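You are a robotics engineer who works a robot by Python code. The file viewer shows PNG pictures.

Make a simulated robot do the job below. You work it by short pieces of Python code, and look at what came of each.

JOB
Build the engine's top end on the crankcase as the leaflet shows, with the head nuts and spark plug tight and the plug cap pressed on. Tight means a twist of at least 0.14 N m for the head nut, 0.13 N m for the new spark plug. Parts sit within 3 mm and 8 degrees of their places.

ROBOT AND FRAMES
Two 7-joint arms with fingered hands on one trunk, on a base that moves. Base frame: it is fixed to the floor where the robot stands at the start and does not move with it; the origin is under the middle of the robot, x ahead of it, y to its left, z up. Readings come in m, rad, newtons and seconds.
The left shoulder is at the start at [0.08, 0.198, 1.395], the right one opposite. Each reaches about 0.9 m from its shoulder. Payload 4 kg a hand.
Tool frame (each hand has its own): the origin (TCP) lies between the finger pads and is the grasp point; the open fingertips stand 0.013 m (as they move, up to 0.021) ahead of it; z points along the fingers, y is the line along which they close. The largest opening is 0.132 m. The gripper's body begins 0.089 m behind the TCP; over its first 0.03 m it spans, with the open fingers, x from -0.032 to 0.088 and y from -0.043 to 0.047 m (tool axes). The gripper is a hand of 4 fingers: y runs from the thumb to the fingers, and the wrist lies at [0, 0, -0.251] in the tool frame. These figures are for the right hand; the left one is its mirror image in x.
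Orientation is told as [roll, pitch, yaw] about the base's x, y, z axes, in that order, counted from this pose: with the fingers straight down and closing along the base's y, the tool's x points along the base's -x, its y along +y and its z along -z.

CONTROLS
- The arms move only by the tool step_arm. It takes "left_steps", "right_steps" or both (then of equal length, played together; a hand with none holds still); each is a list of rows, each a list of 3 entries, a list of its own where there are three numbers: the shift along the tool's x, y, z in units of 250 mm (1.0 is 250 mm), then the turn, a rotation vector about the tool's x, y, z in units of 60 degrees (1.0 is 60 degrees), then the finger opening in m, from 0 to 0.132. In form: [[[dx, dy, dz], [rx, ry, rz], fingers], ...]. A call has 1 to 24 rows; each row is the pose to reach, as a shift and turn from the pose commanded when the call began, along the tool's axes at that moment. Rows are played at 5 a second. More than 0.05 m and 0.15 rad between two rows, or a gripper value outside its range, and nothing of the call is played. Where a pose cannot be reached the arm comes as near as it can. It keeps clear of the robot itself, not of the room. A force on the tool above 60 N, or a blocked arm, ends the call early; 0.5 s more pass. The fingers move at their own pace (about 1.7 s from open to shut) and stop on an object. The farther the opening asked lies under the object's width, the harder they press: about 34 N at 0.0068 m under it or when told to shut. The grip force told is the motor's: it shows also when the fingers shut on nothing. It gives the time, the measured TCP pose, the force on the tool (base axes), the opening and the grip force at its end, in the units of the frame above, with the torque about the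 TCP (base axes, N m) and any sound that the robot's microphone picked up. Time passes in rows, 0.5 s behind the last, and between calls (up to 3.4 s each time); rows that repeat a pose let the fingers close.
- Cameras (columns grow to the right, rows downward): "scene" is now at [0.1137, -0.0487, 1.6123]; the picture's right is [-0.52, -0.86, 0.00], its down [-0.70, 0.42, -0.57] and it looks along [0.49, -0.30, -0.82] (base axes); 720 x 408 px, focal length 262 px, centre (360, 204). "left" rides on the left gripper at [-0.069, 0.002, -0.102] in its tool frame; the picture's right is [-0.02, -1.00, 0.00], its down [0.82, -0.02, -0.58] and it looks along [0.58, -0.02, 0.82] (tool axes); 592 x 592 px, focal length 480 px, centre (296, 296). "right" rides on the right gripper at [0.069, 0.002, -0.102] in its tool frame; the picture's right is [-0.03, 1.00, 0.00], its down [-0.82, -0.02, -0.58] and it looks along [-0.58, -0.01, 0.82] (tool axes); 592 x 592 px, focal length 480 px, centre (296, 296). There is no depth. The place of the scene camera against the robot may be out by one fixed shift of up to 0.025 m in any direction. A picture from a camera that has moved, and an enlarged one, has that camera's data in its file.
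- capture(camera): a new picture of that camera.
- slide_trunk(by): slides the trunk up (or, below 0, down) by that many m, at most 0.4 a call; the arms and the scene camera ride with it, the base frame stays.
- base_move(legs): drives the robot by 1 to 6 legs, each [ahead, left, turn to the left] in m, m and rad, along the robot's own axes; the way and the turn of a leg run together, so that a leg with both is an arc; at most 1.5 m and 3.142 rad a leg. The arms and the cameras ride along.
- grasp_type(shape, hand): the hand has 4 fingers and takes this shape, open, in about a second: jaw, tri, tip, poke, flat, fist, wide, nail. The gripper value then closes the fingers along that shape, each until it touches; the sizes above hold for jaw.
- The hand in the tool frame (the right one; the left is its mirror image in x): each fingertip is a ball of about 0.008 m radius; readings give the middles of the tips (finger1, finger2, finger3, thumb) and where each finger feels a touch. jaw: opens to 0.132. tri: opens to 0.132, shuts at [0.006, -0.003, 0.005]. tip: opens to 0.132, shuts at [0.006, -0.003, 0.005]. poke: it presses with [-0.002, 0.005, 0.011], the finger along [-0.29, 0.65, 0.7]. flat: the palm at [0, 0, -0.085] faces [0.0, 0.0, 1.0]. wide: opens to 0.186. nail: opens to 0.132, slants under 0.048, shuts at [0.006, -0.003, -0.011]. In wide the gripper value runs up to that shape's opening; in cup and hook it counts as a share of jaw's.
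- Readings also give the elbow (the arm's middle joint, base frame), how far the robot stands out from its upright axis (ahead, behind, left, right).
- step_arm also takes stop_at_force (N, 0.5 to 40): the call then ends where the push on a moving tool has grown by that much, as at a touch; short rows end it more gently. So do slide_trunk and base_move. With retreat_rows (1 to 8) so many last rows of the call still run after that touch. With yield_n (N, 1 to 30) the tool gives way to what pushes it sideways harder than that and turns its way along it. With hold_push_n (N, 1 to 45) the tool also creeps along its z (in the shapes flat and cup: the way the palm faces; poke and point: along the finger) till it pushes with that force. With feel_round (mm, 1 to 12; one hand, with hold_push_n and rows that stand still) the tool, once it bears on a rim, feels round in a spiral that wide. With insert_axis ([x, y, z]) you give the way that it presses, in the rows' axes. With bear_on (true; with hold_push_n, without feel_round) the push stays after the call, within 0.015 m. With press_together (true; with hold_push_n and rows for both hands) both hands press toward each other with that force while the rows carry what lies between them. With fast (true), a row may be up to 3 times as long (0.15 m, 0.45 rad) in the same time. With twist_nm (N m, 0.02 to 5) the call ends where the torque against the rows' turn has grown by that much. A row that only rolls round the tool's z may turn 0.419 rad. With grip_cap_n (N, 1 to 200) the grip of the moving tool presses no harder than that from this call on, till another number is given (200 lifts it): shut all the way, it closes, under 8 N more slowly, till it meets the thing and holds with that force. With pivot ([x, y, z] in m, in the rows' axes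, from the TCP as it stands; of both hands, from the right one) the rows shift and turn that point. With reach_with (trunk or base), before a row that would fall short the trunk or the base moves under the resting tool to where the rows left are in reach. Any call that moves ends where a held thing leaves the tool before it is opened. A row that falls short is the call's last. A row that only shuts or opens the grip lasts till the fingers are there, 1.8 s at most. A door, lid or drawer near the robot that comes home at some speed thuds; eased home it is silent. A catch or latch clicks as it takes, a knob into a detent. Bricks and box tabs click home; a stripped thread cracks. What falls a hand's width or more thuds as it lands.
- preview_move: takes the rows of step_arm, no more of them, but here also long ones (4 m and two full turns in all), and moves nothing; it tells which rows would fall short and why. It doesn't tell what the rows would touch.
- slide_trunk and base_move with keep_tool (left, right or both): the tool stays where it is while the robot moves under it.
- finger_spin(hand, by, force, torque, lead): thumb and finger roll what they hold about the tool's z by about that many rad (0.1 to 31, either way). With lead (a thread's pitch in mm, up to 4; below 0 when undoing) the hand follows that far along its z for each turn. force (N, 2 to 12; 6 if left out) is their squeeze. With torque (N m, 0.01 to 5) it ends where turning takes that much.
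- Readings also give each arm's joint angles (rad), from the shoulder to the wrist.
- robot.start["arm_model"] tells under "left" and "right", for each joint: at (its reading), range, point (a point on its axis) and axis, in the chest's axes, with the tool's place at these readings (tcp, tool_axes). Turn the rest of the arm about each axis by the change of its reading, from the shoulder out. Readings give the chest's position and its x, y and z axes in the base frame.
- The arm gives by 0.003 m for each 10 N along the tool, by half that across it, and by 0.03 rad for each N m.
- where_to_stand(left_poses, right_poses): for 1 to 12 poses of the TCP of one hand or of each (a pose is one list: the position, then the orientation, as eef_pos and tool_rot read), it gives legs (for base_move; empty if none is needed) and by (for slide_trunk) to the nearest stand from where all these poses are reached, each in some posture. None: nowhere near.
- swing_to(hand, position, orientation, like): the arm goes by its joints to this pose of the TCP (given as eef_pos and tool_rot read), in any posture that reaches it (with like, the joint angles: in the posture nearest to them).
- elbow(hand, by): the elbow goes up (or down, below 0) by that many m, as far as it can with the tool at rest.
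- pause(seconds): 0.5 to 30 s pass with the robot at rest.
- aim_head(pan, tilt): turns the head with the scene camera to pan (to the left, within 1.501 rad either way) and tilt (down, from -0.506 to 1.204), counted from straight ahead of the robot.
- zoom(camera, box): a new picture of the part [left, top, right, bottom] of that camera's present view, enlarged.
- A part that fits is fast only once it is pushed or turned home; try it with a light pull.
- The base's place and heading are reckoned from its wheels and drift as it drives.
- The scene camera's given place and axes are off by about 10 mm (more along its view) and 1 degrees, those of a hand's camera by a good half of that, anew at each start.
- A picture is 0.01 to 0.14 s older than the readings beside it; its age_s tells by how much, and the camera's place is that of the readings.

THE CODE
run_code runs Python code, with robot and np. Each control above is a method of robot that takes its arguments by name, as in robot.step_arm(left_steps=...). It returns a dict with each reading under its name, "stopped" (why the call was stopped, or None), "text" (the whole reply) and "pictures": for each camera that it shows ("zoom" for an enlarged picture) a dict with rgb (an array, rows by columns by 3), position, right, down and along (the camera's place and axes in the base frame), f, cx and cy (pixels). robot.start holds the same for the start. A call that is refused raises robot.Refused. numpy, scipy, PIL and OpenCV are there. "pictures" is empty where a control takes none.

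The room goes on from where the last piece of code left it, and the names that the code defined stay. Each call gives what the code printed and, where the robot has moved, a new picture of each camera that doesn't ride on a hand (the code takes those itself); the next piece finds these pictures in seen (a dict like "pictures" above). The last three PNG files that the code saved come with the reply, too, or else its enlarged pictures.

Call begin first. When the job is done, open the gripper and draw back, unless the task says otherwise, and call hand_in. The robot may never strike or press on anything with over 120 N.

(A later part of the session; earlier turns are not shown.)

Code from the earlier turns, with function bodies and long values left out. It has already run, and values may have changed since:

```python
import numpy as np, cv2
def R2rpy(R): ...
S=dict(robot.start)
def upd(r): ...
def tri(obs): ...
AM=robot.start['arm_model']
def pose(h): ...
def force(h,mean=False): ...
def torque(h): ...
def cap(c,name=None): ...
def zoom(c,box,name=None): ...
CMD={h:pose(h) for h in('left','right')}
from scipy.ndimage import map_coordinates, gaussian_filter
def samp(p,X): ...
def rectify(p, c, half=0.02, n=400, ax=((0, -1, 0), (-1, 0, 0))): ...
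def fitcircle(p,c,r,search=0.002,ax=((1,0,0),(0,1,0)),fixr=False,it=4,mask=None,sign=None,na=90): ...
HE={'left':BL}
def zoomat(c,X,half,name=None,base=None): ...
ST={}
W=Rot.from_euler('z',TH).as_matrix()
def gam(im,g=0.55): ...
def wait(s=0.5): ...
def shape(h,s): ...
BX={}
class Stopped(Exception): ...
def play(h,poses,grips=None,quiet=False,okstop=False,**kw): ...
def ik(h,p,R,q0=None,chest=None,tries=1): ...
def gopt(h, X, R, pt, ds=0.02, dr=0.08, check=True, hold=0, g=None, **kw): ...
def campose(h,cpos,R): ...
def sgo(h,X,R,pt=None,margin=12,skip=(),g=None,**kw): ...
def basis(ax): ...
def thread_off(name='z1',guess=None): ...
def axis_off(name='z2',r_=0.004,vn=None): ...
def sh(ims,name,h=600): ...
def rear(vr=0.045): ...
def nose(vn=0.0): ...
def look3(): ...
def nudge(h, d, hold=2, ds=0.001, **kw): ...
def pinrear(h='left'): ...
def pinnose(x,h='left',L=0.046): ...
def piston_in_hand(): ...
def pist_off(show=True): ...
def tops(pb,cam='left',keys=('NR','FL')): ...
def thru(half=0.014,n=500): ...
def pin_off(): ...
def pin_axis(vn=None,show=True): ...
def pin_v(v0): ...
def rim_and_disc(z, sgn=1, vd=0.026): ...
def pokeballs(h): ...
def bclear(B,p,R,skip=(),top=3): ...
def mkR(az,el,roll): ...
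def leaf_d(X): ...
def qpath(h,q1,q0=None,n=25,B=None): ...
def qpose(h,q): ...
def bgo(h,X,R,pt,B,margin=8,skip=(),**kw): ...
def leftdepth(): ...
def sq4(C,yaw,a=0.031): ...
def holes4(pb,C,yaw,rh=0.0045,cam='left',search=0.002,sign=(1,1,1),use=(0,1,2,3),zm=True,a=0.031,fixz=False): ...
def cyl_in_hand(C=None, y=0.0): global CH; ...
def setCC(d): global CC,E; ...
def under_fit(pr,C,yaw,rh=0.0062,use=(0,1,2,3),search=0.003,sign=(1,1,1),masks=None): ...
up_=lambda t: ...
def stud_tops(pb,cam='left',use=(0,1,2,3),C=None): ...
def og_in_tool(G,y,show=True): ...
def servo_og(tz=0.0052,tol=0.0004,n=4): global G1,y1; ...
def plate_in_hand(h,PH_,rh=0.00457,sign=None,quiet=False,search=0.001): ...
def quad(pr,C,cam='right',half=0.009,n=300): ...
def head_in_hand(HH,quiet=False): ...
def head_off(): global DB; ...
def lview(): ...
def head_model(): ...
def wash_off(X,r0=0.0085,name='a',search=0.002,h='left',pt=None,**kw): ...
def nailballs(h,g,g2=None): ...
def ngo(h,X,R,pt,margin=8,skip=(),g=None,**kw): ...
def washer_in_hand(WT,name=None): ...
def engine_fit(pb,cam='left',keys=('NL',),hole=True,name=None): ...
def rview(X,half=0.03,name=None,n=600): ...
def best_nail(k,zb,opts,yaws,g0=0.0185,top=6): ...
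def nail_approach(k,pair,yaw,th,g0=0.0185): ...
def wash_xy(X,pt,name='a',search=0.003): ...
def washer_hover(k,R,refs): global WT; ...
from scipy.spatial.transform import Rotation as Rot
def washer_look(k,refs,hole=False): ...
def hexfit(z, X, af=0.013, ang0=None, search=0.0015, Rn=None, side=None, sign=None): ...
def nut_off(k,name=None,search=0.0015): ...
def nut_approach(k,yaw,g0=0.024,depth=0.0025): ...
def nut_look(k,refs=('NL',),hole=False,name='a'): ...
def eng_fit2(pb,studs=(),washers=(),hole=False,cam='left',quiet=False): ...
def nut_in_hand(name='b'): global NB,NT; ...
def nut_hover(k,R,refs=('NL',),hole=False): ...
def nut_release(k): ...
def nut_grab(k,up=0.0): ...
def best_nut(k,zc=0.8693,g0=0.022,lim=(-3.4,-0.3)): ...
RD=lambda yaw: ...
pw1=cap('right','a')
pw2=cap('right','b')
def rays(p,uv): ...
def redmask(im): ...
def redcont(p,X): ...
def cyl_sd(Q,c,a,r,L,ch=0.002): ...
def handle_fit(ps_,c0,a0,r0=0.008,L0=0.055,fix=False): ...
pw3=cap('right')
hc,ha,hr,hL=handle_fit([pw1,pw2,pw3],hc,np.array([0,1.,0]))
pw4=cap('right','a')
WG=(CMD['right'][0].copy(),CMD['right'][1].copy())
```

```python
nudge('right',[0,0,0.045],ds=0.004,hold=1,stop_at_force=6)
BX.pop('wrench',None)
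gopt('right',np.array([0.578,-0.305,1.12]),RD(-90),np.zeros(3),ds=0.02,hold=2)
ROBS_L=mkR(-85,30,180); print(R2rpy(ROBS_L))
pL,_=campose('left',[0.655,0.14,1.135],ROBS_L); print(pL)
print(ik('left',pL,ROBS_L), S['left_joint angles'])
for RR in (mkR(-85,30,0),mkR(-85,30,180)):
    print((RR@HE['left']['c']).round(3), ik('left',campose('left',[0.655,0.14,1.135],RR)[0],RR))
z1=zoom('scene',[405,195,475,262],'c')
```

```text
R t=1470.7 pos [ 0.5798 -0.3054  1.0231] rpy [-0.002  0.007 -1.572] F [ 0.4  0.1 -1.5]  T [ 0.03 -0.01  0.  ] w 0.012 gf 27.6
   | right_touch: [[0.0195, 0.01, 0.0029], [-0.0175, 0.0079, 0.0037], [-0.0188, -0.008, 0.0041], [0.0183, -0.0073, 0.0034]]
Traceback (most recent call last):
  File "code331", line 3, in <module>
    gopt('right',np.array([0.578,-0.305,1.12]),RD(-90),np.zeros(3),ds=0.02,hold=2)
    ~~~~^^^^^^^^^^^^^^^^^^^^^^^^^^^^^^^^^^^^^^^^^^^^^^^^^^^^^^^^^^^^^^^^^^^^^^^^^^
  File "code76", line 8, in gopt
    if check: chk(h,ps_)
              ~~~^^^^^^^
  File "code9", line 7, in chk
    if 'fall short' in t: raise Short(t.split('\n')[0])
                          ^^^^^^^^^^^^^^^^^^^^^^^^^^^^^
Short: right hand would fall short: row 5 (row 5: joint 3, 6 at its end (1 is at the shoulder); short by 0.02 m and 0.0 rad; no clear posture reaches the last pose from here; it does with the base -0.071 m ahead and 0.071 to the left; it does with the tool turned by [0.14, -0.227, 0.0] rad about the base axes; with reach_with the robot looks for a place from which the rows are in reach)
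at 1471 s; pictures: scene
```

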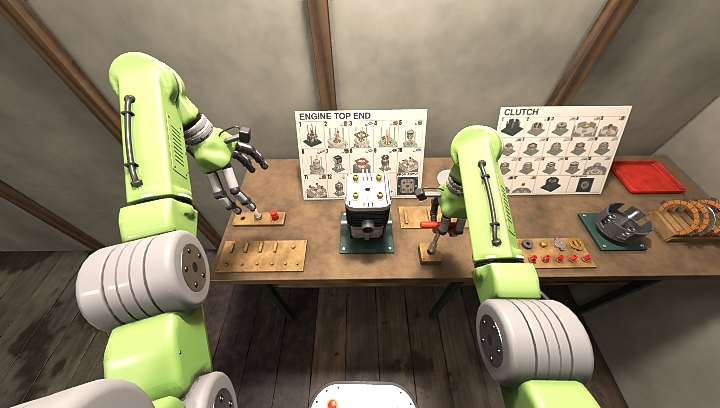

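```python
print(S['trunk travel left (down, up)'], AM['right']['range'])
cp=W.T@np.array(S['chest position']); up=S['trunk travel left (down, up)'][1]; print(cp)
for dz in (0,up):
  for z in (1.10,1.18,1.21,1.24):
    o=[]
    for u in (0.58,0.61,0.64,0.67,0.70,0.73,0.76):
        e,q=ik('right',np.array([u,-0.2,z]),RD(-60),chest=cp+[0,0,dz]); o.append('%.3f'%e)
    print(dz,z,o)
for k in ST:
    for z in (1.18,1.21):
        e,q=ik('right',np.array([*ST[k][:2],z]),RD(-30),chest=cp+[0,0,up]); print(k,z,'%.3f'%e,q.round(2))
```

```text
[-0.791, 0.049] [[-1.8675, 1.8675], [-1.15192, 2.16421], [-0.45379, 1.65806], [0.03491, 2.56563], [-2.86234, 2.86234], [-2.86234, 2.86234], [-3.00197, 3.00197]]
[ 0.0771 -0.0953  1.3818]
0 1.1 ['0.000', '0.000', '0.000', '0.000', '0.000', '0.000', '0.000']
0 1.18 ['0.300', '0.094', '0.000', '0.000', '0.000', '0.000', '0.000']
0 1.21 ['0.398', '0.205', '0.037', '0.000', '0.000', '0.000', '0.000']
0 1.24 ['0.488', '0.310', '0.106', '0.063', '0.000', '0.000', '0.000']
0.049 1.1 ['0.000', '0.000', '0.000', '0.000', '0.000', '0.000', '0.000']
0.049 1.18 ['0.111', '0.000', '0.000', '0.000', '0.000', '0.000', '0.000']
0.049 1.21 ['0.232', '0.035', '0.000', '0.000', '0.000', '0.000', '0.000']
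0.049 1.24 ['0.337', '0.134', '0.000', '0.000', '0.000', '0.000', '0.000']
NR 1.18 0.000 [-0.33  0.36  1.39  0.25  1.11 -2.65  0.36]
NR 1.21 0.000 [-0.33  0.43  1.43  0.16  1.17 -2.72  0.41]
NL 1.18 0.000 [-0.44  0.48  1.25  0.23  1.06 -2.59  0.42]
NL 1.21 0.000 [-0.44  0.55  1.29  0.16  1.12 -2.66  0.48]
FR 1.18 0.000 [-0.3   0.71  0.96  0.27  1.   -2.52  0.21]
FR 1.21 0.000 [-0.3   0.77  0.98  0.22  1.06 -2.6   0.28]
FL 1.18 0.000 [-0.4   0.84  0.81  0.25  0.94 -2.44  0.26]
FL 1.21 0.000 [-0.4   0.9   0.82  0.22  1.   -2.52  0.32]
at 1471 s; pictures: none, as the robot has not moved
```

```python
r=upd(robot.slide_trunk(by=0.046)); CMD['left']=pose('left'); CMD['right']=pose('right'); print(S['trunk travel left (down, up)'],pose('left')[0],pose('right')[0])
gopt('right',np.array([0.66,-0.28,1.13]),RD(-60),np.zeros(3),ds=0.02)
gopt('right',np.array([0.67,-0.26,1.225]),RD(-30),np.zeros(3),ds=0.02,hold=1)
for RR in (mkR(-85,30,0),mkR(-85,30,180)):
    print((RR@HE['left']['c']).round(3), R2rpy(RR).round(2), ik('left',campose('left',[0.655,0.14,1.135],RR)[0],RR))
print(S['left_joint angles'])
```

```text
[-0.837, 0.003] [0.6201 0.1557 1.1837] [ 0.5794 -0.3054  1.0683]
R t=1473.9 pos [ 0.6592 -0.2799  1.1317] rpy [-0.002 -0.005 -1.05 ] F [-0.7  0.3 -1.5]  T [0.   0.   0.01] w 0.0119 gf 28.0
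   | right_touch: [[0.019, 0.0095, 0.0035], [-0.0179, 0.0078, 0.0038], [-0.0194, -0.0091, 0.0043], [0.0179, -0.0068, 0.0033]]
R t=1475.9 pos [ 0.6703 -0.2596  1.2242] rpy [-0.001  0.005 -0.52 ] F [-0.1 -0.1 -1.5]  T [-0.01 -0.02  0.  ] w 0.0119 gf 27.5
   | right_touch: [[0.0193, 0.0106, 0.0027], [-0.0181, 0.0083, 0.0037], [-0.019, -0.0077, 0.0035], [0.0183, -0.0067, 0.0041]]
[-0.012  0.124 -0.007] [-0.    1.05  1.66] (np.float64(0.00011962243591831929), array([ 0.2987,  0.2296,  0.83  ,  0.8287,  2.0139, -2.3971, -2.0389]))
[-0.004  0.057  0.111] [ 0.   -1.05 -1.48] (np.float64(4.40402448415013e-05), array([ 0.4289,  0.3279,  0.8759,  0.2018,  1.7562, -2.1756,  0.4586]))
[0.321, 0.178, 1.686, 0.112, 1.562, -2.78, 1.077]
at 1476 s; pictures: scene
```

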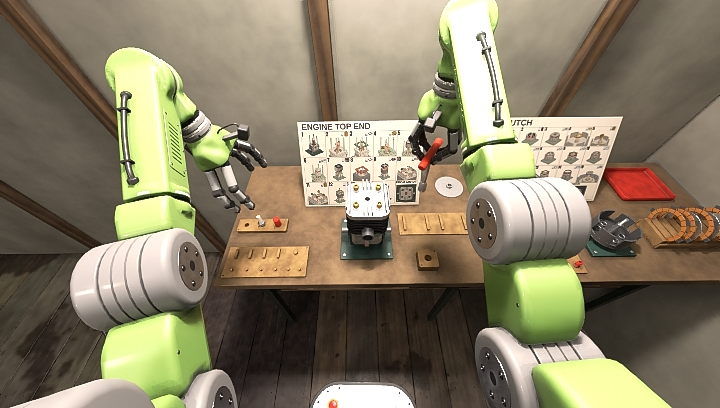

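```python
ROBS_L=mkR(-85,3,180); pL,_=campose('left',[0.655,0.13,1.15],ROBS_L); print(pL, ik('left',pL,ROBS_L))
sgo('left',np.array([0.63,0.12,1.15]),mkR(-88,40,180),margin=10,g=0.12)
sgo('left',pL,ROBS_L,margin=10,hold=2)
pb=cap('left','b'); tp,tR=pose('right'); z=zoomat('left',tp+tR@[0,0,0.11],0.03,'a',pb)
```

```text
[0.6631 0.0292 1.0765] (np.float64(8.573418110741158e-05), array([ 0.3902,  0.437 ,  0.6904,  0.0904,  2.2451, -2.2684,  0.4409]))
L t=1477.6 pos [0.6315 0.1212 1.1506] rpy [-0.003 -0.877 -1.535] F [ 0.4 -0.2 -0.1]  T [-0.01 -0.01  0.03] w 0.1212 gf 0.1
   | right_touch: [[0.0193, 0.0096, 0.0031], [-0.0184, 0.0072, 0.0038], [-0.0192, -0.0074, 0.0043], [0.0179, -0.0066, 0.0034]]
L t=1480.2 pos [0.6618 0.0265 1.075 ] rpy [-0.011 -1.513 -1.472] F [-0.8  0.4 -0.1] mF [0.02 0.04 0.1 ] T [-0.01 -0.05 -0.02] w 0.1212 gf 0.1
   | right_touch: [[0.0194, 0.0104, 0.0031], [-0.017, 0.0082, 0.0037], [-0.0187, -0.0092, 0.0042], [0.0174, -0.0068, 0.0036]]
at 1480 s; pictures: scene, b.png, a.png
```

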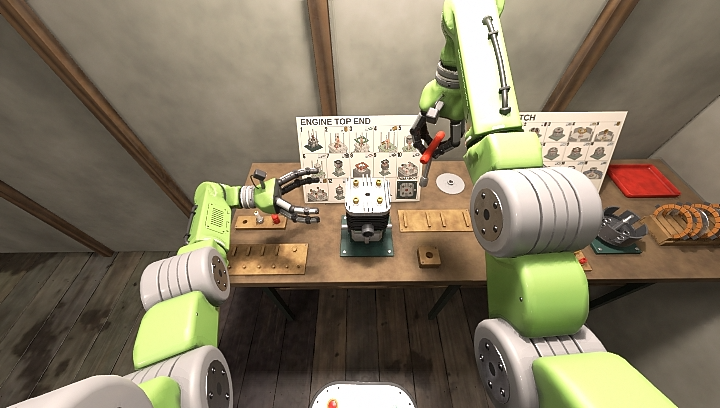

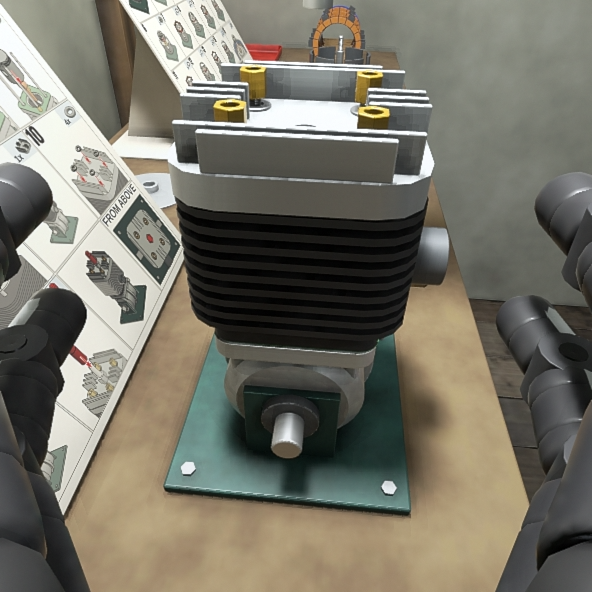

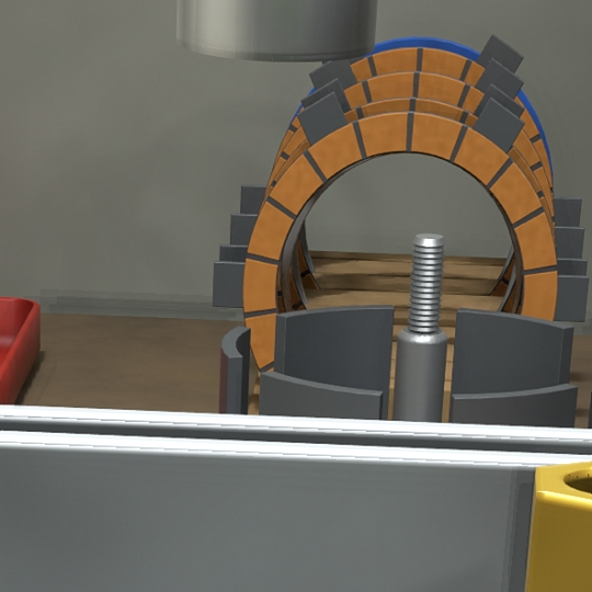

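```python
ROBS_L=mkR(-85,-10,180); pL,_=campose('left',[0.655,0.12,1.145],ROBS_L); print(pL, ik('left',pL,ROBS_L))
sgo('left',pL,ROBS_L,margin=10,hold=1)
Rt=Rot.from_rotvec([np.radians(55),0,0]).as_matrix()@RD(-90); print(Rt[:,2])
gopt('right',np.array([0.67,-0.26,1.225]),RD(-90),np.zeros(3),dr=0.12)
gopt('right',np.array([0.66,-0.22,1.215]),Rt,np.zeros(3),dr=0.1,hold=2)
pb=cap('left','b'); tp,tR=pose('right'); zs=zoomat('left',tp+tR@[0,0,0.112],0.02,'a',pb)
```

```text
[0.6643 0.0053 1.0961] (np.float64(2.6098995197537145e-05), array([ 0.3388,  0.4218,  0.6532,  0.1132,  2.5123, -2.3246,  0.5033]))
L t=1481.2 pos [0.6651 0.004  1.0964] rpy [ 3.139 -1.397  1.659] F [ 0.1 -0.6  0.1]  T [0.05 0.   0.02] w 0.1212 gf 0.1
   | right_touch: [[0.0189, 0.0098, 0.0037], [-0.0177, 0.0089, 0.0037], [-0.0193, -0.0074, 0.0043], [0.0181, -0.0069, 0.0037]]
[ 0.      0.8192 -0.5736]
R t=1483.6 pos [ 0.6707 -0.2606  1.2242] rpy [ 0.004 -0.003 -1.572] F [ 0.1 -0.5 -0.4]  T [ 0.02  0.   -0.01] w 0.012 gf 28.2
   | right_touch: [[0.0191, 0.0104, 0.003], [-0.0182, 0.0077, 0.0035], [-0.0187, -0.0092, 0.0043], [0.0186, -0.0066, 0.0029]]
R t=1486.1 pos [ 0.6587 -0.2215  1.2151] rpy [-0.012  0.968 -1.582] F [-0.4 -0.1 -1.7] mF [-0.13  0.21 -1.18] T [-0.03 -0.01  0.05] w 0.0121 gf 28.4
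   | right_touch: [[0.0192, 0.0101, 0.0027], [-0.0183, 0.0077, 0.0038], [-0.0184, -0.009, 0.0042], [0.0174, -0.0065, 0.0039]]
at 1486 s; pictures: scene, b.png, a.png
```

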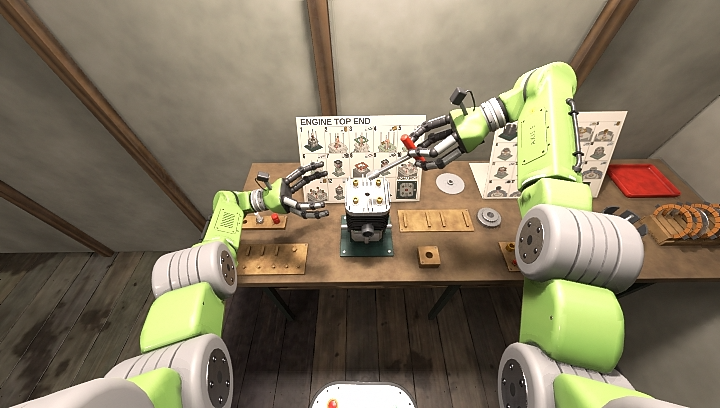

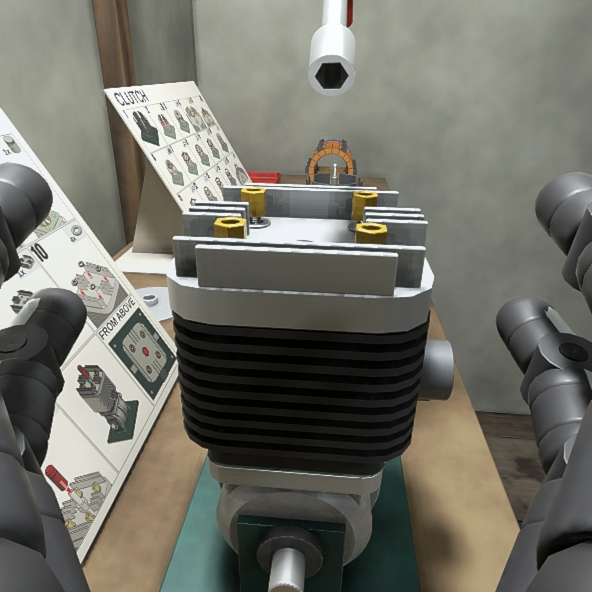

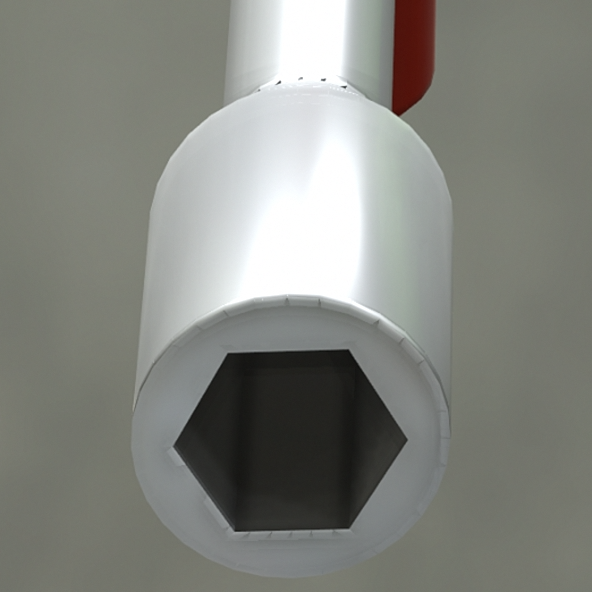

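```python
best=None
for L in (0.116,0.118,0.120,0.122,0.124):
    c,rr,e=fitcircle(zs,tp+tR@[0,0.001,L],0.0105,0.003,ax=(tR[:,0],tR[:,1])); print(L,(tR.T@(c-tp)*1e3).round(1),'%.2f %.3f'%(rr*1e3,e*1e3))
X=tp+tR@[0,0.001,0.120]; c,rr,e=fitcircle(zs,X,0.0105,0.003,ax=(tR[:,0],tR[:,1]))
for af in (0.0132,0.0135,0.0138):
    c2,a,s=hexfit(zs,c,af=af,Rn=tR,search=0.0012); print(af,(tR.T@(c2-tp)*1e3).round(1),np.degrees(a),s)
gopt('right',np.array([0.66,-0.22,1.225]),RD(-90),np.zeros(3),dr=0.1)
gopt('right',np.array([0.65,-0.18,1.225]),RD(0),np.zeros(3),dr=0.14)
gopt('right',np.array([*ST['NR'][:2],1.22]),RD(60),np.zeros(3),dr=0.14,hold=2)
def two_views(k,name='a',half=0.022,dz=0.008):
    X=np.array([*ST[k][:2],1.0828+dz]); pb=cap('left'); zl=zoomat('left',X,half*1.15,None,pb); ps_=cap('scene'); zs_=zoomat('scene',X,half*1.3,None,ps_)
    ims=[]
    for z in (zl,zs_):
        d=X-z['position']; d/=np.linalg.norm(d); e1=np.cross(d,[0,0,1.]); e1/=np.linalg.norm(e1); e2=np.cross(d,e1)
        ims.append(gam(rectify(z,X,half,600,(e1,e2)),0.7))
    if name: sh(ims,name)
    return zl,zs_
zl,zs_=two_views('NR',half=0.03,dz=0.012); cap('left','b');
```

```text
0.116 [ -1.5   0.4 116. ] 10.93 0.252
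0.118 [ -1.1  -0.  118. ] 10.43 0.196
0.12 [ -3.6   1.  120. ] 8.74 0.061
0.122 [ -1.1   0.7 122. ] 9.73 0.183
0.124 [ -0.8   1.  124. ] 8.55 0.056
0.0132 [ -4.9   0.4 120. ] 13.175674405048161 38.50624084472656
0.0135 [ -5.4   0.  120. ] 2.5352086205303688 77.76119995117188
0.0138 [ -4.8   0.  120. ] 39.602474475810006 41.245323181152344
R t=1488.7 pos [ 0.6619 -0.2178  1.2257] rpy [-0.001  0.    -1.57 ] F [ 0.5  0.  -1.5]  T [ 0.   -0.02  0.  ] w 0.0121 gf 27.6
   | right_touch: [[0.0188, 0.0101, 0.0031], [-0.0181, 0.008, 0.0039], [-0.0185, -0.0091, 0.0038], [0.0195, -0.0071, 0.0034]]
R t=1492.2 pos [ 0.6501 -0.1799  1.2249] rpy [-0.005 -0.001  0.   ] F [-0.2  0.4 -2.4]  T [ 0.01 -0.01 -0.04] w 0.0121 gf 27.7
   | right_touch: [[0.0186, 0.01, 0.0029], [-0.0185, 0.008, 0.0037], [-0.0192, -0.0094, 0.0043], [0.019, -0.0073, 0.0036]]
R t=1494.3 pos [ 0.6367 -0.1468  1.2201] rpy [-0.006  0.001  1.046] F [ 0.3 -0.  -1.3] mF [-0.1   0.38 -1.28] T [0.01 0.01 0.05] w 0.0121 gf 27.9
   | right_touch: [[0.0194, 0.0104, 0.0024], [-0.0183, 0.0085, 0.004], [-0.0188, -0.009, 0.0045], [0.0189, -0.0066, 0.0028]]
at 1494 s; pictures: scene, a.png, b.png
```

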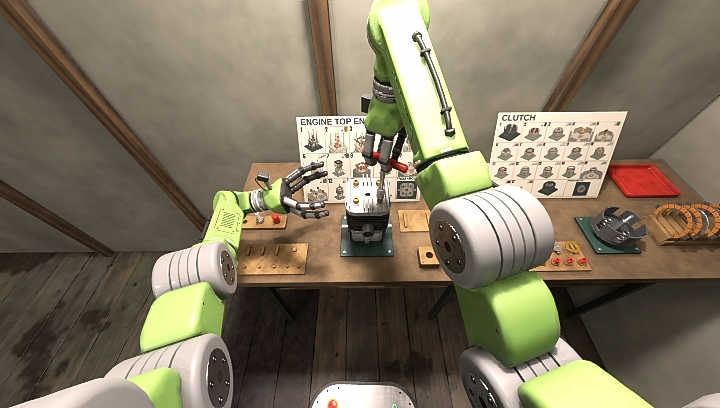

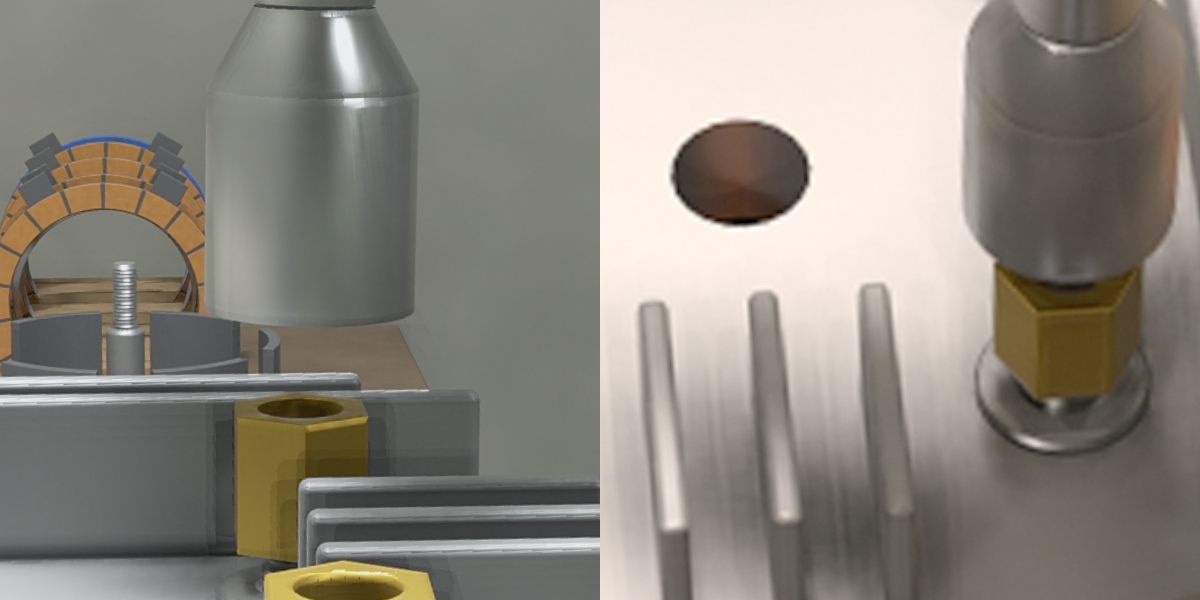

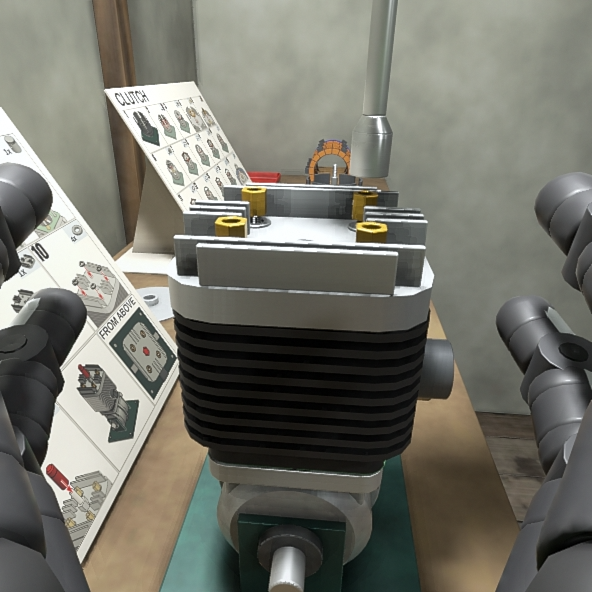

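```python
WL=0.1267
def lat_dir(z,X):
    d=X-z['position']; e1=np.cross(d,[0,0,1.]); return e1/np.linalg.norm(e1)
def lat_nut(z,X,zr=(-0.004,0.0005),w=0.012):
    e1=lat_dir(z,X); s=np.linspace(-w,w,241); zz=np.linspace(*zr,10)
    I=samp(z,X+s[None,:,None]*e1+zz[:,None,None]*ZU_).astype(float); y=np.clip(((I[...,0]+I[...,1])/2-I[...,2])/(I.mean(2)+10),0,0.7).max(0)
    m=y>0.42; i=len(s)//2; 
    a=i
    while a>0 and m[max(a-4,0):a].any(): a-=1
    b=i
    while b<len(s)-1 and m[b+1:b+5].any(): b+=1
    return (s[a]+s[b])/2,s[b]-s[a]
def lat_cyl(z,X,r,zr,w=0.004):
    e1=lat_dir(z,X); s=np.arange(-r-w-0.001,r+w+0.001,0.00005); zz=np.linspace(*zr,24)
    I=samp(z,X+s[None,:,None]*e1+zz[:,None,None]*ZU_).astype(float); G=np.linalg.norm(np.gradient(gaussian_filter(I,(0,3,0)),axis=1),axis=2); G=np.sqrt(G).mean(0)
    b=max((np.interp(c-rr,s,G)+np.interp(c+rr,s,G),c,rr) for c in np.arange(-w,w,0.00005) for rr in r+np.arange(-0.0003,0.00031,0.0001))
    return b[1],b[2]
ZU_=np.array([0,0,1.])
def sock_off(k,name='a',ztop=1.0828):
    zl,zs_=two_views(k,name,half=0.026,dz=0.008); X=np.array([*ST[k][:2],ztop]); tip=pose('right')[0][2]-WL-ztop; A=[];b=[];info=[]
    for z in (zl,zs_):
        X0=X
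        if z is zs_: X0=X+lat_dir(z,X)*SOFF
        n,wn=lat_nut(z,X0); c,rr=lat_cyl(z,X0+lat_dir(z,X)*n,0.0105,(tip+0.002,tip+0.012)); A.append(lat_dir(z,X)[:2]); b.append(-c); info.append(np.round([n*1e3,wn*1e3,c*1e3,rr*1e3],2))
    d=np.linalg.solve(np.array(A),np.array(b)); print(k,'to go',(d*1e3).round(2),'gap %.1f'%(tip*1e3),info); return d,tip
SOFF=0.0168
_tv=two_views
def two_views(k,name='a',half=0.022,dz=0.008):
    X=np.array([*ST[k][:2],1.0828+dz]); pb=cap('left'); zl=zoomat('left',X,half*1.15,None,pb); ps_=cap('scene'); Xs=X+lat_dir(ps_,X)*SOFF; zs_=zoomat('scene',Xs,half*1.3,None,ps_)
    ims=[]
    for z,X_ in ((zl,X),(zs_,Xs)):
        d=X_-z['position']; d/=np.linalg.norm(d); e1=lat_dir(z,X_); e2=np.cross(d,e1)
        ims.append(gam(rectify(z,X_,half,600,(e1,e2)),0.7))
    if name: sh(ims,name)
    return zl,zs_
gopt('right',np.array([*ST['NR'][:2],1.2155]),RD(62.5),np.zeros(3),ds=0.004,hold=2)
d,tip=sock_off('NR')
```

```text
R t=1495.2 pos [ 0.6381 -0.1473  1.2166] rpy [0.005 0.001 1.09 ] F [-0.6 -1.4 -1.4] mF [-0.18  0.07 -1.5 ] T [ 0.01 -0.01  0.  ] w 0.0121 gf 28.0
   | right_touch: [[0.0188, 0.01, 0.0033], [-0.0181, 0.0083, 0.0039], [-0.0194, -0.009, 0.0046], [0.0195, -0.007, 0.0032]]
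NR to go [1.32 3.22] gap 7.1 [array([-0.2, 13.4,  1.1, 10.5]), array([-0.05, 10.7 ,  3.35, 10.8 ])]
at 1495 s; pictures: scene, a.png
```

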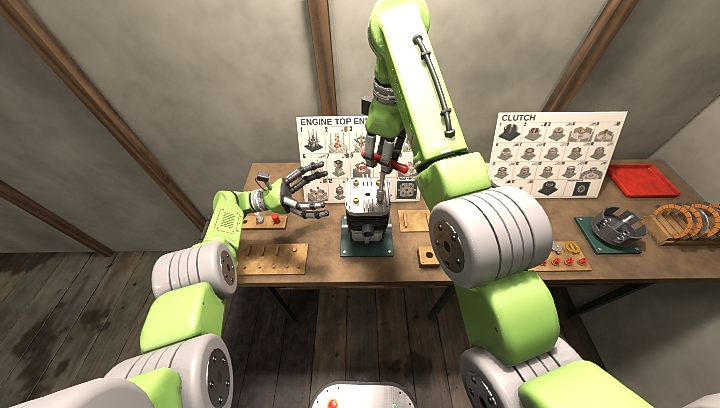

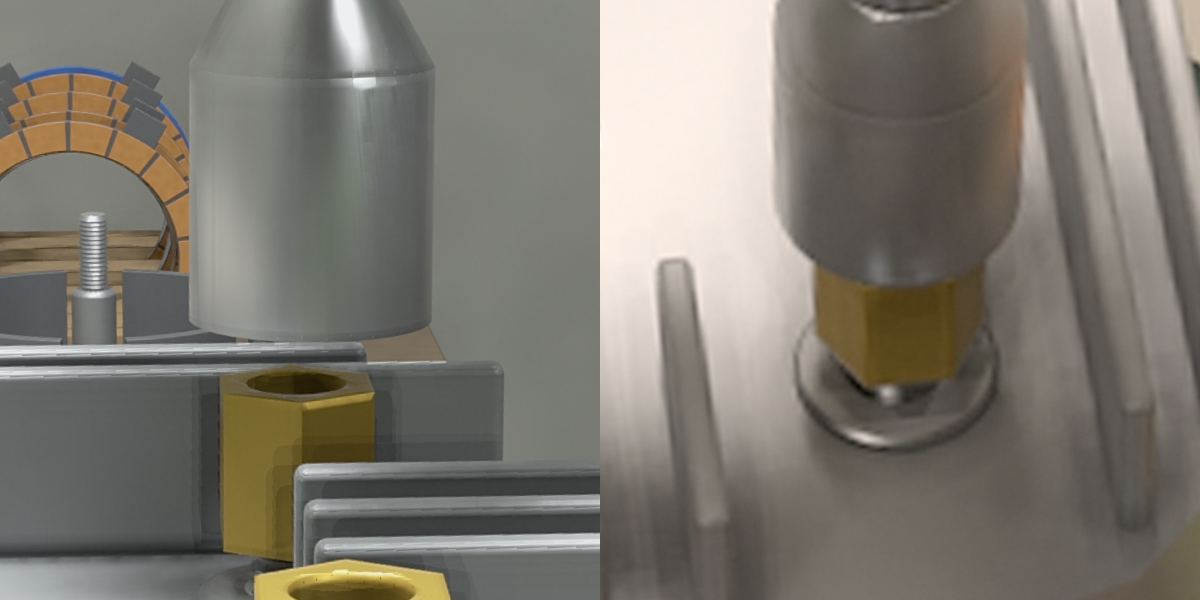

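```python
def scn(p,X): return X+lat_dir(p,X)*SOFF+[0,0,0.0157]
def two_views(k,name='a',half=0.022,dz=0.008):
    X=np.array([*ST[k][:2],1.0828+dz]); pb=cap('left'); zl=zoomat('left',X,half*1.15,None,pb); ps_=cap('scene'); Xs=scn(ps_,X); zs_=zoomat('scene',Xs,half*1.3,None,ps_)
    ims=[]
    for z,X_ in ((zl,X),(zs_,Xs)):
        d=X_-z['position']; d/=np.linalg.norm(d); e1=lat_dir(z,X_); e2=np.cross(d,e1)
        ims.append(gam(rectify(z,X_,half,600,(e1,e2)),0.7))
    if name: sh(ims,name)
    return zl,zs_
def sock_off(k,name='a',ztop=1.0828,L=None):
    zl,zs_=two_views(k,name,half=0.026,dz=0.002); X=np.array([*ST[k][:2],ztop]); tip=CMD['right'][0][2]-WL-ztop; A=[];b=[];info=[]
    for z in (zl,zs_):
        X0=scn(z,X) if z is zs_ else X
        n,wn=lat_nut(z,X0,(-0.015,-0.008) if z is zs_ else (-0.004,0.0005)); c,rr=lat_cyl(z,X0+lat_dir(z,X)*n,0.0105,(tip+0.002,tip+0.012)); A.append(lat_dir(z,X)[:2]); b.append(-c); info.append(np.round([n*1e3,wn*1e3,c*1e3,rr*1e3],2))
    d=np.linalg.solve(np.array(A),np.array(b)); print(k,'to go',(d*1e3).round(2),'gap %.1f'%(tip*1e3),info); return d,tip
d,tip=sock_off('NR',None)
assert np.linalg.norm(d)<0.002
nudge('right',[d[0],d[1],-0.003],ds=0.001,hold=2,stop_at_force=2.5)
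d,tip=sock_off('NR')
```

```text
NR to go [ 1.09 -0.18] gap 6.0 [array([-0.2, 13.4,  1.1, 10.5]), array([-0.1 , 14.2 , -0.05, 10.5 ])]
R t=1496.6 pos [ 0.6376 -0.1488  1.2126] rpy [0.005 0.003 1.09 ] F [-0.9 -0.3 -1.5] mF [-0.39 -0.17 -1.17] T [-0.02 -0.   -0.01] w 0.0121 gf 27.7
   | right_touch: [[0.0193, 0.0099, 0.004], [-0.0179, 0.0089, 0.0041], [-0.0184, -0.0091, 0.0042], [0.0182, -0.007, 0.0031]]
NR to go [0.21 0.18] gap 3.0 [array([-0.2, 13.4,  0.2, 10.5]), array([-0.05, 14.1 ,  0.2 , 10.5 ])]
at 1497 s; pictures: scene, a.png
```

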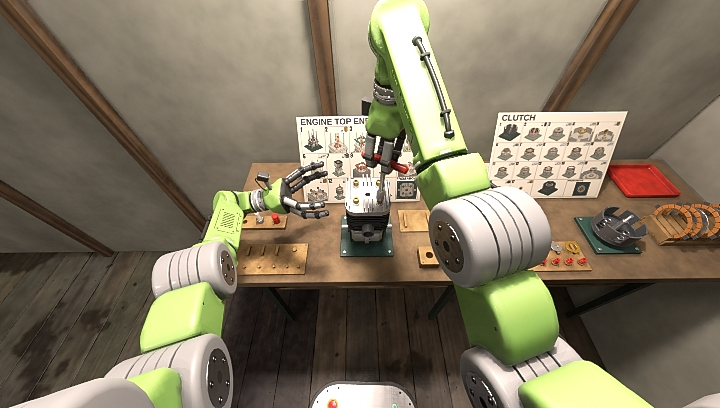

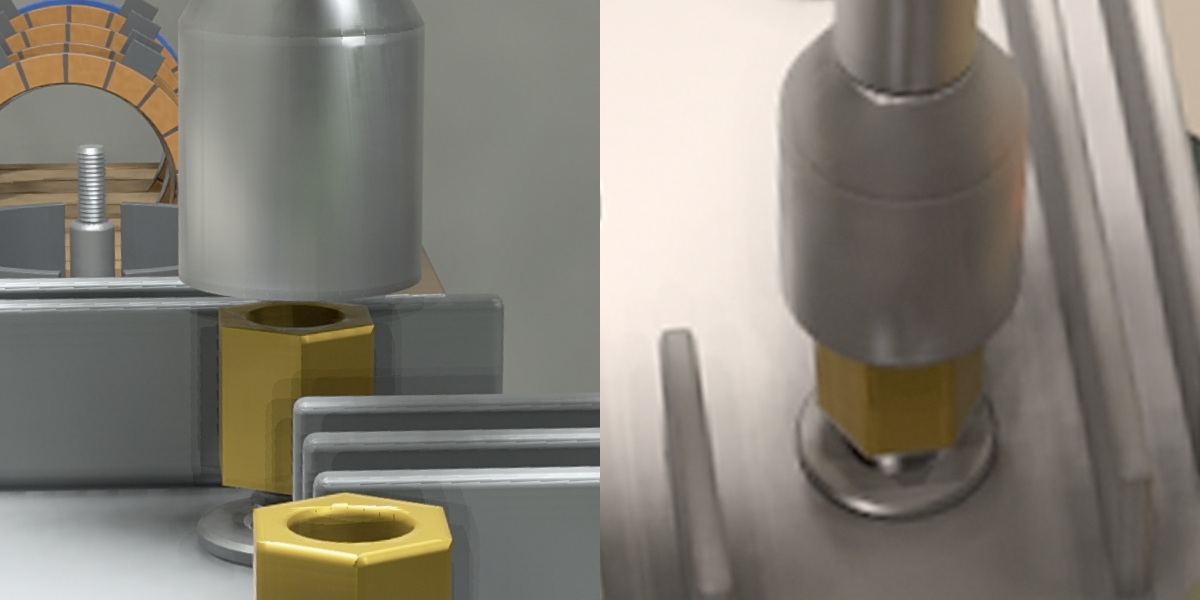

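```python
nudge('right',[d[0],d[1],0],hold=1,quiet=True)
z0=CMD['right'][0][2]
r=nudge('right',[0,0,-0.011],ds=0.0005,hold=1,stop_at_force=3)
print('went',(CMD['right'][0][2]-z0)*1e3)
two_views('NR',half=0.026,dz=0.002);
```

```text
R t=1501.9 pos [ 0.6387 -0.1481  1.202 ] rpy [0.005 0.003 1.09 ] F [ 0.4 -1.  -1.9]  T [-0.05  0.01 -0.01] w 0.0121 gf 28.1
   | right_touch: [[0.0191, 0.01, 0.003], [-0.0186, 0.0084, 0.004], [-0.0192, -0.0095, 0.0039], [0.0187, -0.0076, 0.0046]]
went -10.999999999999899
at 1502 s; pictures: scene, a.png
```

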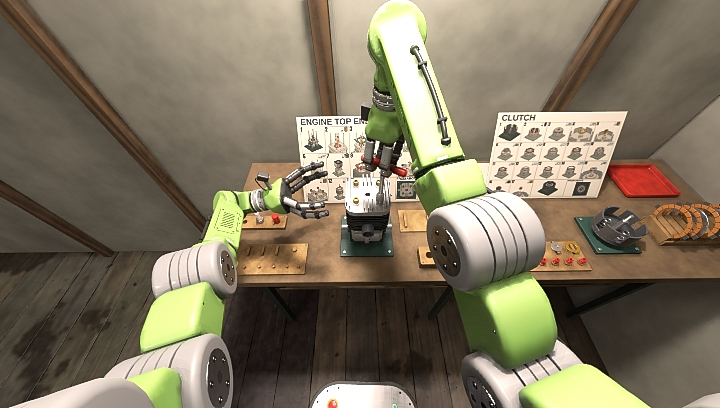

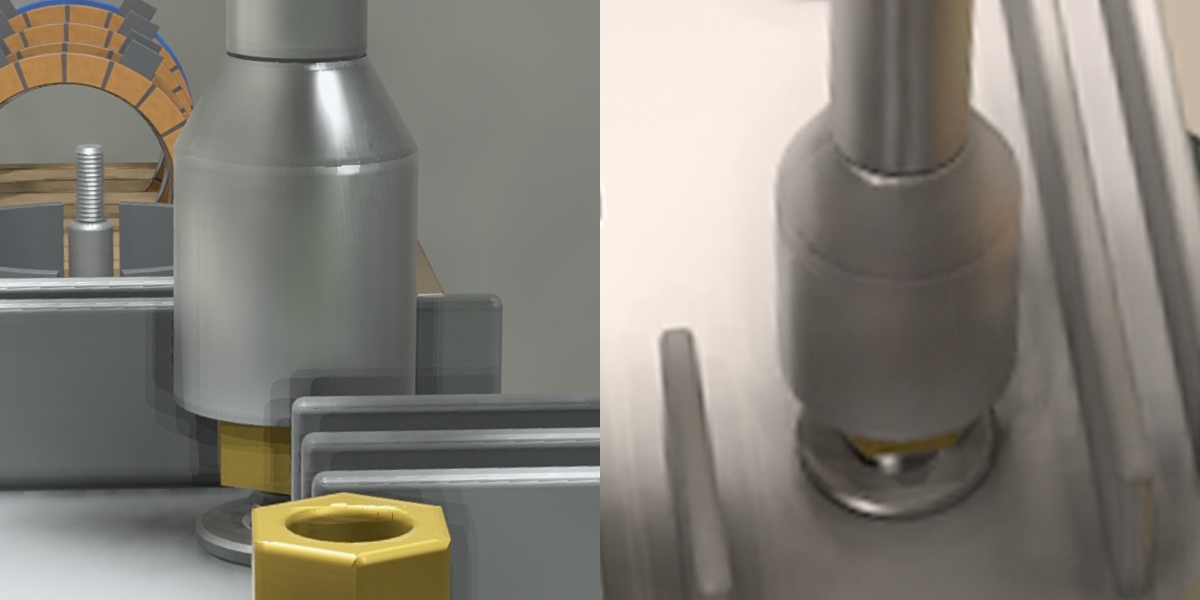

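```python
z0=CMD['right'][0][2]
r=nudge('right',[0,0,-0.0075],ds=0.0005,hold=1,stop_at_force=3)
print('went',(CMD['right'][0][2]-z0)*1e3); wait(0.5); print(S['right_mean force'])
two_views('NR',half=0.026,dz=0.002);
```

```text
R t=1505.3 pos [ 0.6384 -0.1488  1.1933] rpy [0.005 0.003 1.09 ] F [ 0.1 -0.4 -0.9]  T [-0.03  0.01  0.05] w 0.0121 gf 28.0
   | right_touch: [[0.0192, 0.0106, 0.0037], [-0.0189, 0.008, 0.0034], [-0.019, -0.0086, 0.0043], [0.0179, -0.0069, 0.0034]]
went -7.500000000000062
[0.12, -0.56, -1.18]
at 1506 s; pictures: scene, a.png
```

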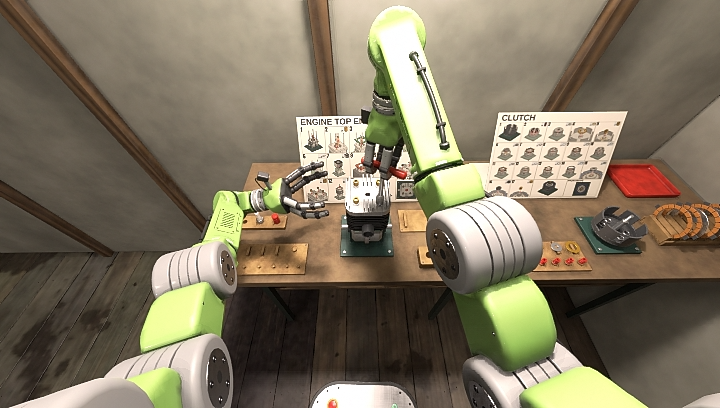

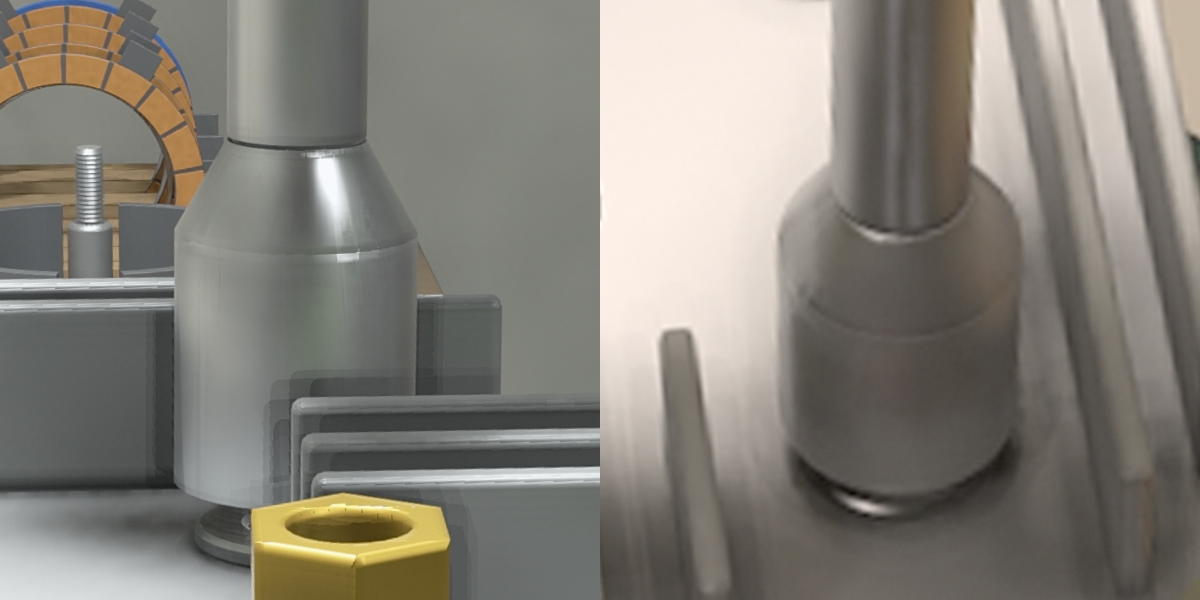

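```python
nudge('right',[0,0,0.0045],ds=0.001,hold=1,quiet=True)
WYAW=62.5
def wturn(to,tw=0.12,dr=6.0,quiet=False):
    global WYAW
    p=WP.copy(); n=int(np.ceil(abs(to-WYAW)/dr)); ys=np.linspace(WYAW,to,n+1)[1:]
    kw={} if tw is None else dict(twist_nm=tw)
    r=play('right',[(p,RD(y)) for y in ys],None,quiet=True,**kw)
    if r['stopped']:
        y=np.degrees(R2rpy(pose('right')[1])[2]); WYAW=y+360*np.round((WYAW+(to-WYAW)/2-y)/360)
    else: WYAW=to
    if not quiet: print('yaw %.1f'%WYAW,'F',force('right').round(1),'T',torque('right').round(2),r['stopped'] or '',[l for l in r['text'].split('\n') if 'sound' in l.lower() or 'heard' in l.lower()])
    return r
WP=CMD['right'][0].copy(); print(WP)
ims=[]
def nview(k):
    X=np.array([*ST[k][:2],1.071]); z=zoomat('left',X,0.016,None,cap('left')); d=X-z['position']; d/=np.linalg.norm(d); e1=lat_dir(z,X); return gam(rectify(z,X,0.014,400,(e1,np.cross(d,e1))),0.7)
ims.append(nview('NR'))
for to in (2.5,-57.5,-117.5):
    r=wturn(to); ims.append(nview('NR'))
    if r['stopped']: break
sh(ims,'a',400); print(r['text'])
```

```text
[ 0.6388 -0.147   1.1985]
yaw 2.5 F [-1.   0.6 -1.6] T [-0.    0.1   0.02]  []
yaw -57.5 F [ 0.4  0.8 -0.3] T [ 0.07  0.12 -0.01]  []
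yaw -117.5 F [ 0.3 -0.  -1.1] T [ 0.09 -0.05 -0.01]  []
time: 1514.3
left_eef_pos: [0.6485, -0.1466, 1.0962]
left_tool_rot: [3.142, -1.396, 1.427]
left_force: [-0.1, -0.9, 0.5]
left_wrist_torque: [0.02, 0.04, 0.01]
left_gripper_width: 0.1212
left_grip_force: 0.1
left_shape: tip
left_fingertips: [[-0.0179, 0.0683, 0.0068], [0.0184, 0.0676, 0.0065], [0.0173, -0.068, 0.0055], [-0.0173, -0.0682, 0.0069]]
left_joint angles: [0.337, 0.417, 0.672, 0.099, 2.512, -2.325, 0.503]
left_elbow: [0.4116, 0.0801, 1.2012]
right_eef_pos: [0.5886, -0.2893, 1.1988]
right_tool_rot: [-0.007, 0.005, -2.284]
right_force: [0.3, -0.1, -1.1]
right_wrist_torque: [0.08, -0.07, -0.01]
right_gripper_width: 0.0122
right_grip_force: 27.9
right_shape: jaw
right_fingertips: [[0.0182, 0.0137, 0.0041], [-0.0182, 0.0116, 0.005], [-0.0176, -0.0126, 0.0041], [0.0186, -0.0112, 0.0033]]
right_touch: [[0.0188, 0.0096, 0.0026], [-0.0182, 0.008, 0.0034], [-0.0189, -0.0092, 0.0041], [0.0189, -0.0079, 0.0037]]
right_joint angles: [-0.321, 0.485, 1.506, 0.019, 1.147, -2.688, 1.913]
right_elbow: [0.2907, -0.3091, 1.3536]
right joints allow a turn about the tool's z of: [1.047, -5.061]
trunk travel left (down, up): [-0.811, 0.029]
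robot x, y, heading: [0.0469, -0.1088, -0.257]
stands out: [0.666, 0.275, 0.422, 0.282]
chest position: [0.054, -0.1093, 1.4011]
chest axes: [[0.9655, -0.2605, -0.0033], [0.2605, 0.9655, -0.0013], [0.0035, 0.0004, 1.0]]
head pan, tilt: [0.002, 0.902]
stops so far: 5, the hardest at 118 N
at 1514 s; pictures: scene, a.png
```

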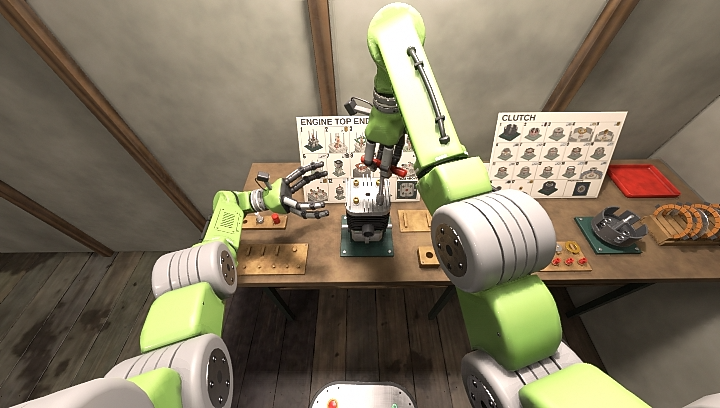

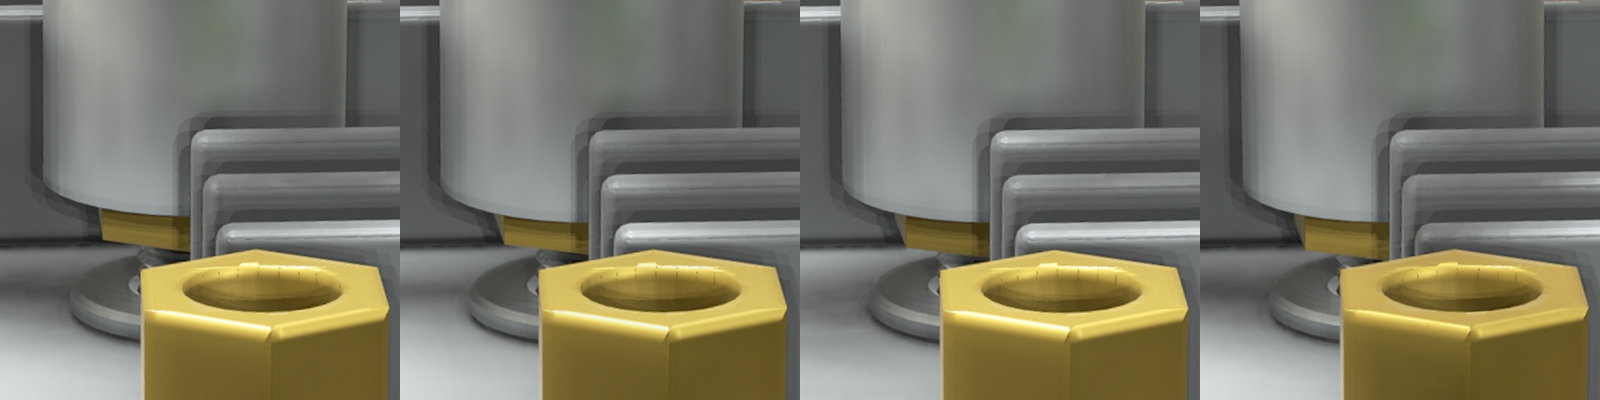

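```python
NZ={k:1.0828 for k in ST}; TURN={k:0. for k in ST}; TURN['NR']=180.-4.5
def wback(to):
    global WYAW
    p=CMD['right'][0].copy(); n=int(np.ceil(abs(to-WYAW)/20)); play('right',[(p,RD(y)) for y in np.linspace(WYAW,to,n+1)[1:]]+[(p,RD(to))]*3,None,quiet=True); WYAW=to
def wlift(k):
    wturn(WYAW+4.0,tw=None,dr=2,quiet=True)
    z=NZ[k]+WL+0.006; p=WP.copy(); p[2]=z
    ps_=[(np.r_[WP[:2],zz],RD(WYAW)) for zz in np.linspace(WP[2],z,8)[1:]]; r=play('right',ps_,None,quiet=True,stop_at_force=6)
    if r['stopped']: raise Stopped(r['stopped'])
def winsert(k,name=None,depth=0.011):
    global WP
    for i in range(3):
        d,tip=sock_off(k,name,ztop=NZ[k])
        if np.linalg.norm(d)>0.005: raise Stopped('socket far off')
        nudge('right',[d[0],d[1],0.003-tip],ds=0.0015,hold=2,quiet=True)
        if np.linalg.norm(d)<0.0004 or (i>0 and np.linalg.norm(d)<0.0008): break
    z0=CMD['right'][0][2]
    r=nudge('right',[0,0,-0.005],ds=0.0005,hold=1,stop_at_force=3,quiet=True)
    if not r['stopped']: r=nudge('right',[0,0,0.002-depth],ds=0.001,hold=1,stop_at_force=3,quiet=True)
    print('  went %.1f'%((CMD['right'][0][2]-z0)*1e3),'F',force('right').round(1))
    if r['stopped']: raise Stopped('socket not on')
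    WP=CMD['right'][0].copy()
def wstroke(k,to=-170.,dr=7.,tw=0.12):
    y0=WYAW; r=wturn(to,tw=tw,dr=dr); TURN[k]+=y0-WYAW; NZ[k]=1.0828-TURN[k]/360*0.00125; print(k,'turns %.2f'%(TURN[k]/360)); return r
k='NR'; r=wstroke(k); assert not r['stopped']
wlift(k); wback(WYAW+0.5+300); winsert(k,'b'); TURN[k]-=4.5
ims=[nview(k)]; r=wstroke(k); ims.append(nview(k)); sh(ims,'a',400)
```

```text
yaw -170.0 F [-0.   0.5 -2. ] T [ 0.03 -0.01  0.01]  []
NR turns 0.63
NR to go [1.94 0.48] gap 6.0 [array([-0.2, 14.2,  1.9, 10.5]), array([-0.6, 12.8,  0.7, 10.5])]
NR to go [-0.41 -0.1 ] gap 3.0 [array([-0.25, 14.3 , -0.4 , 10.5 ]), array([-0.5 , 12.8 , -0.15, 10.5 ])]
  went -14.0 F [-0.9  0.3 -1.7]
yaw -170.0 F [ 0.6  0.5 -1.4] T [ 0.03 -0.08 -0.02]  []
NR turns 1.47
at 1538 s; pictures: scene, b.png, a.png
```

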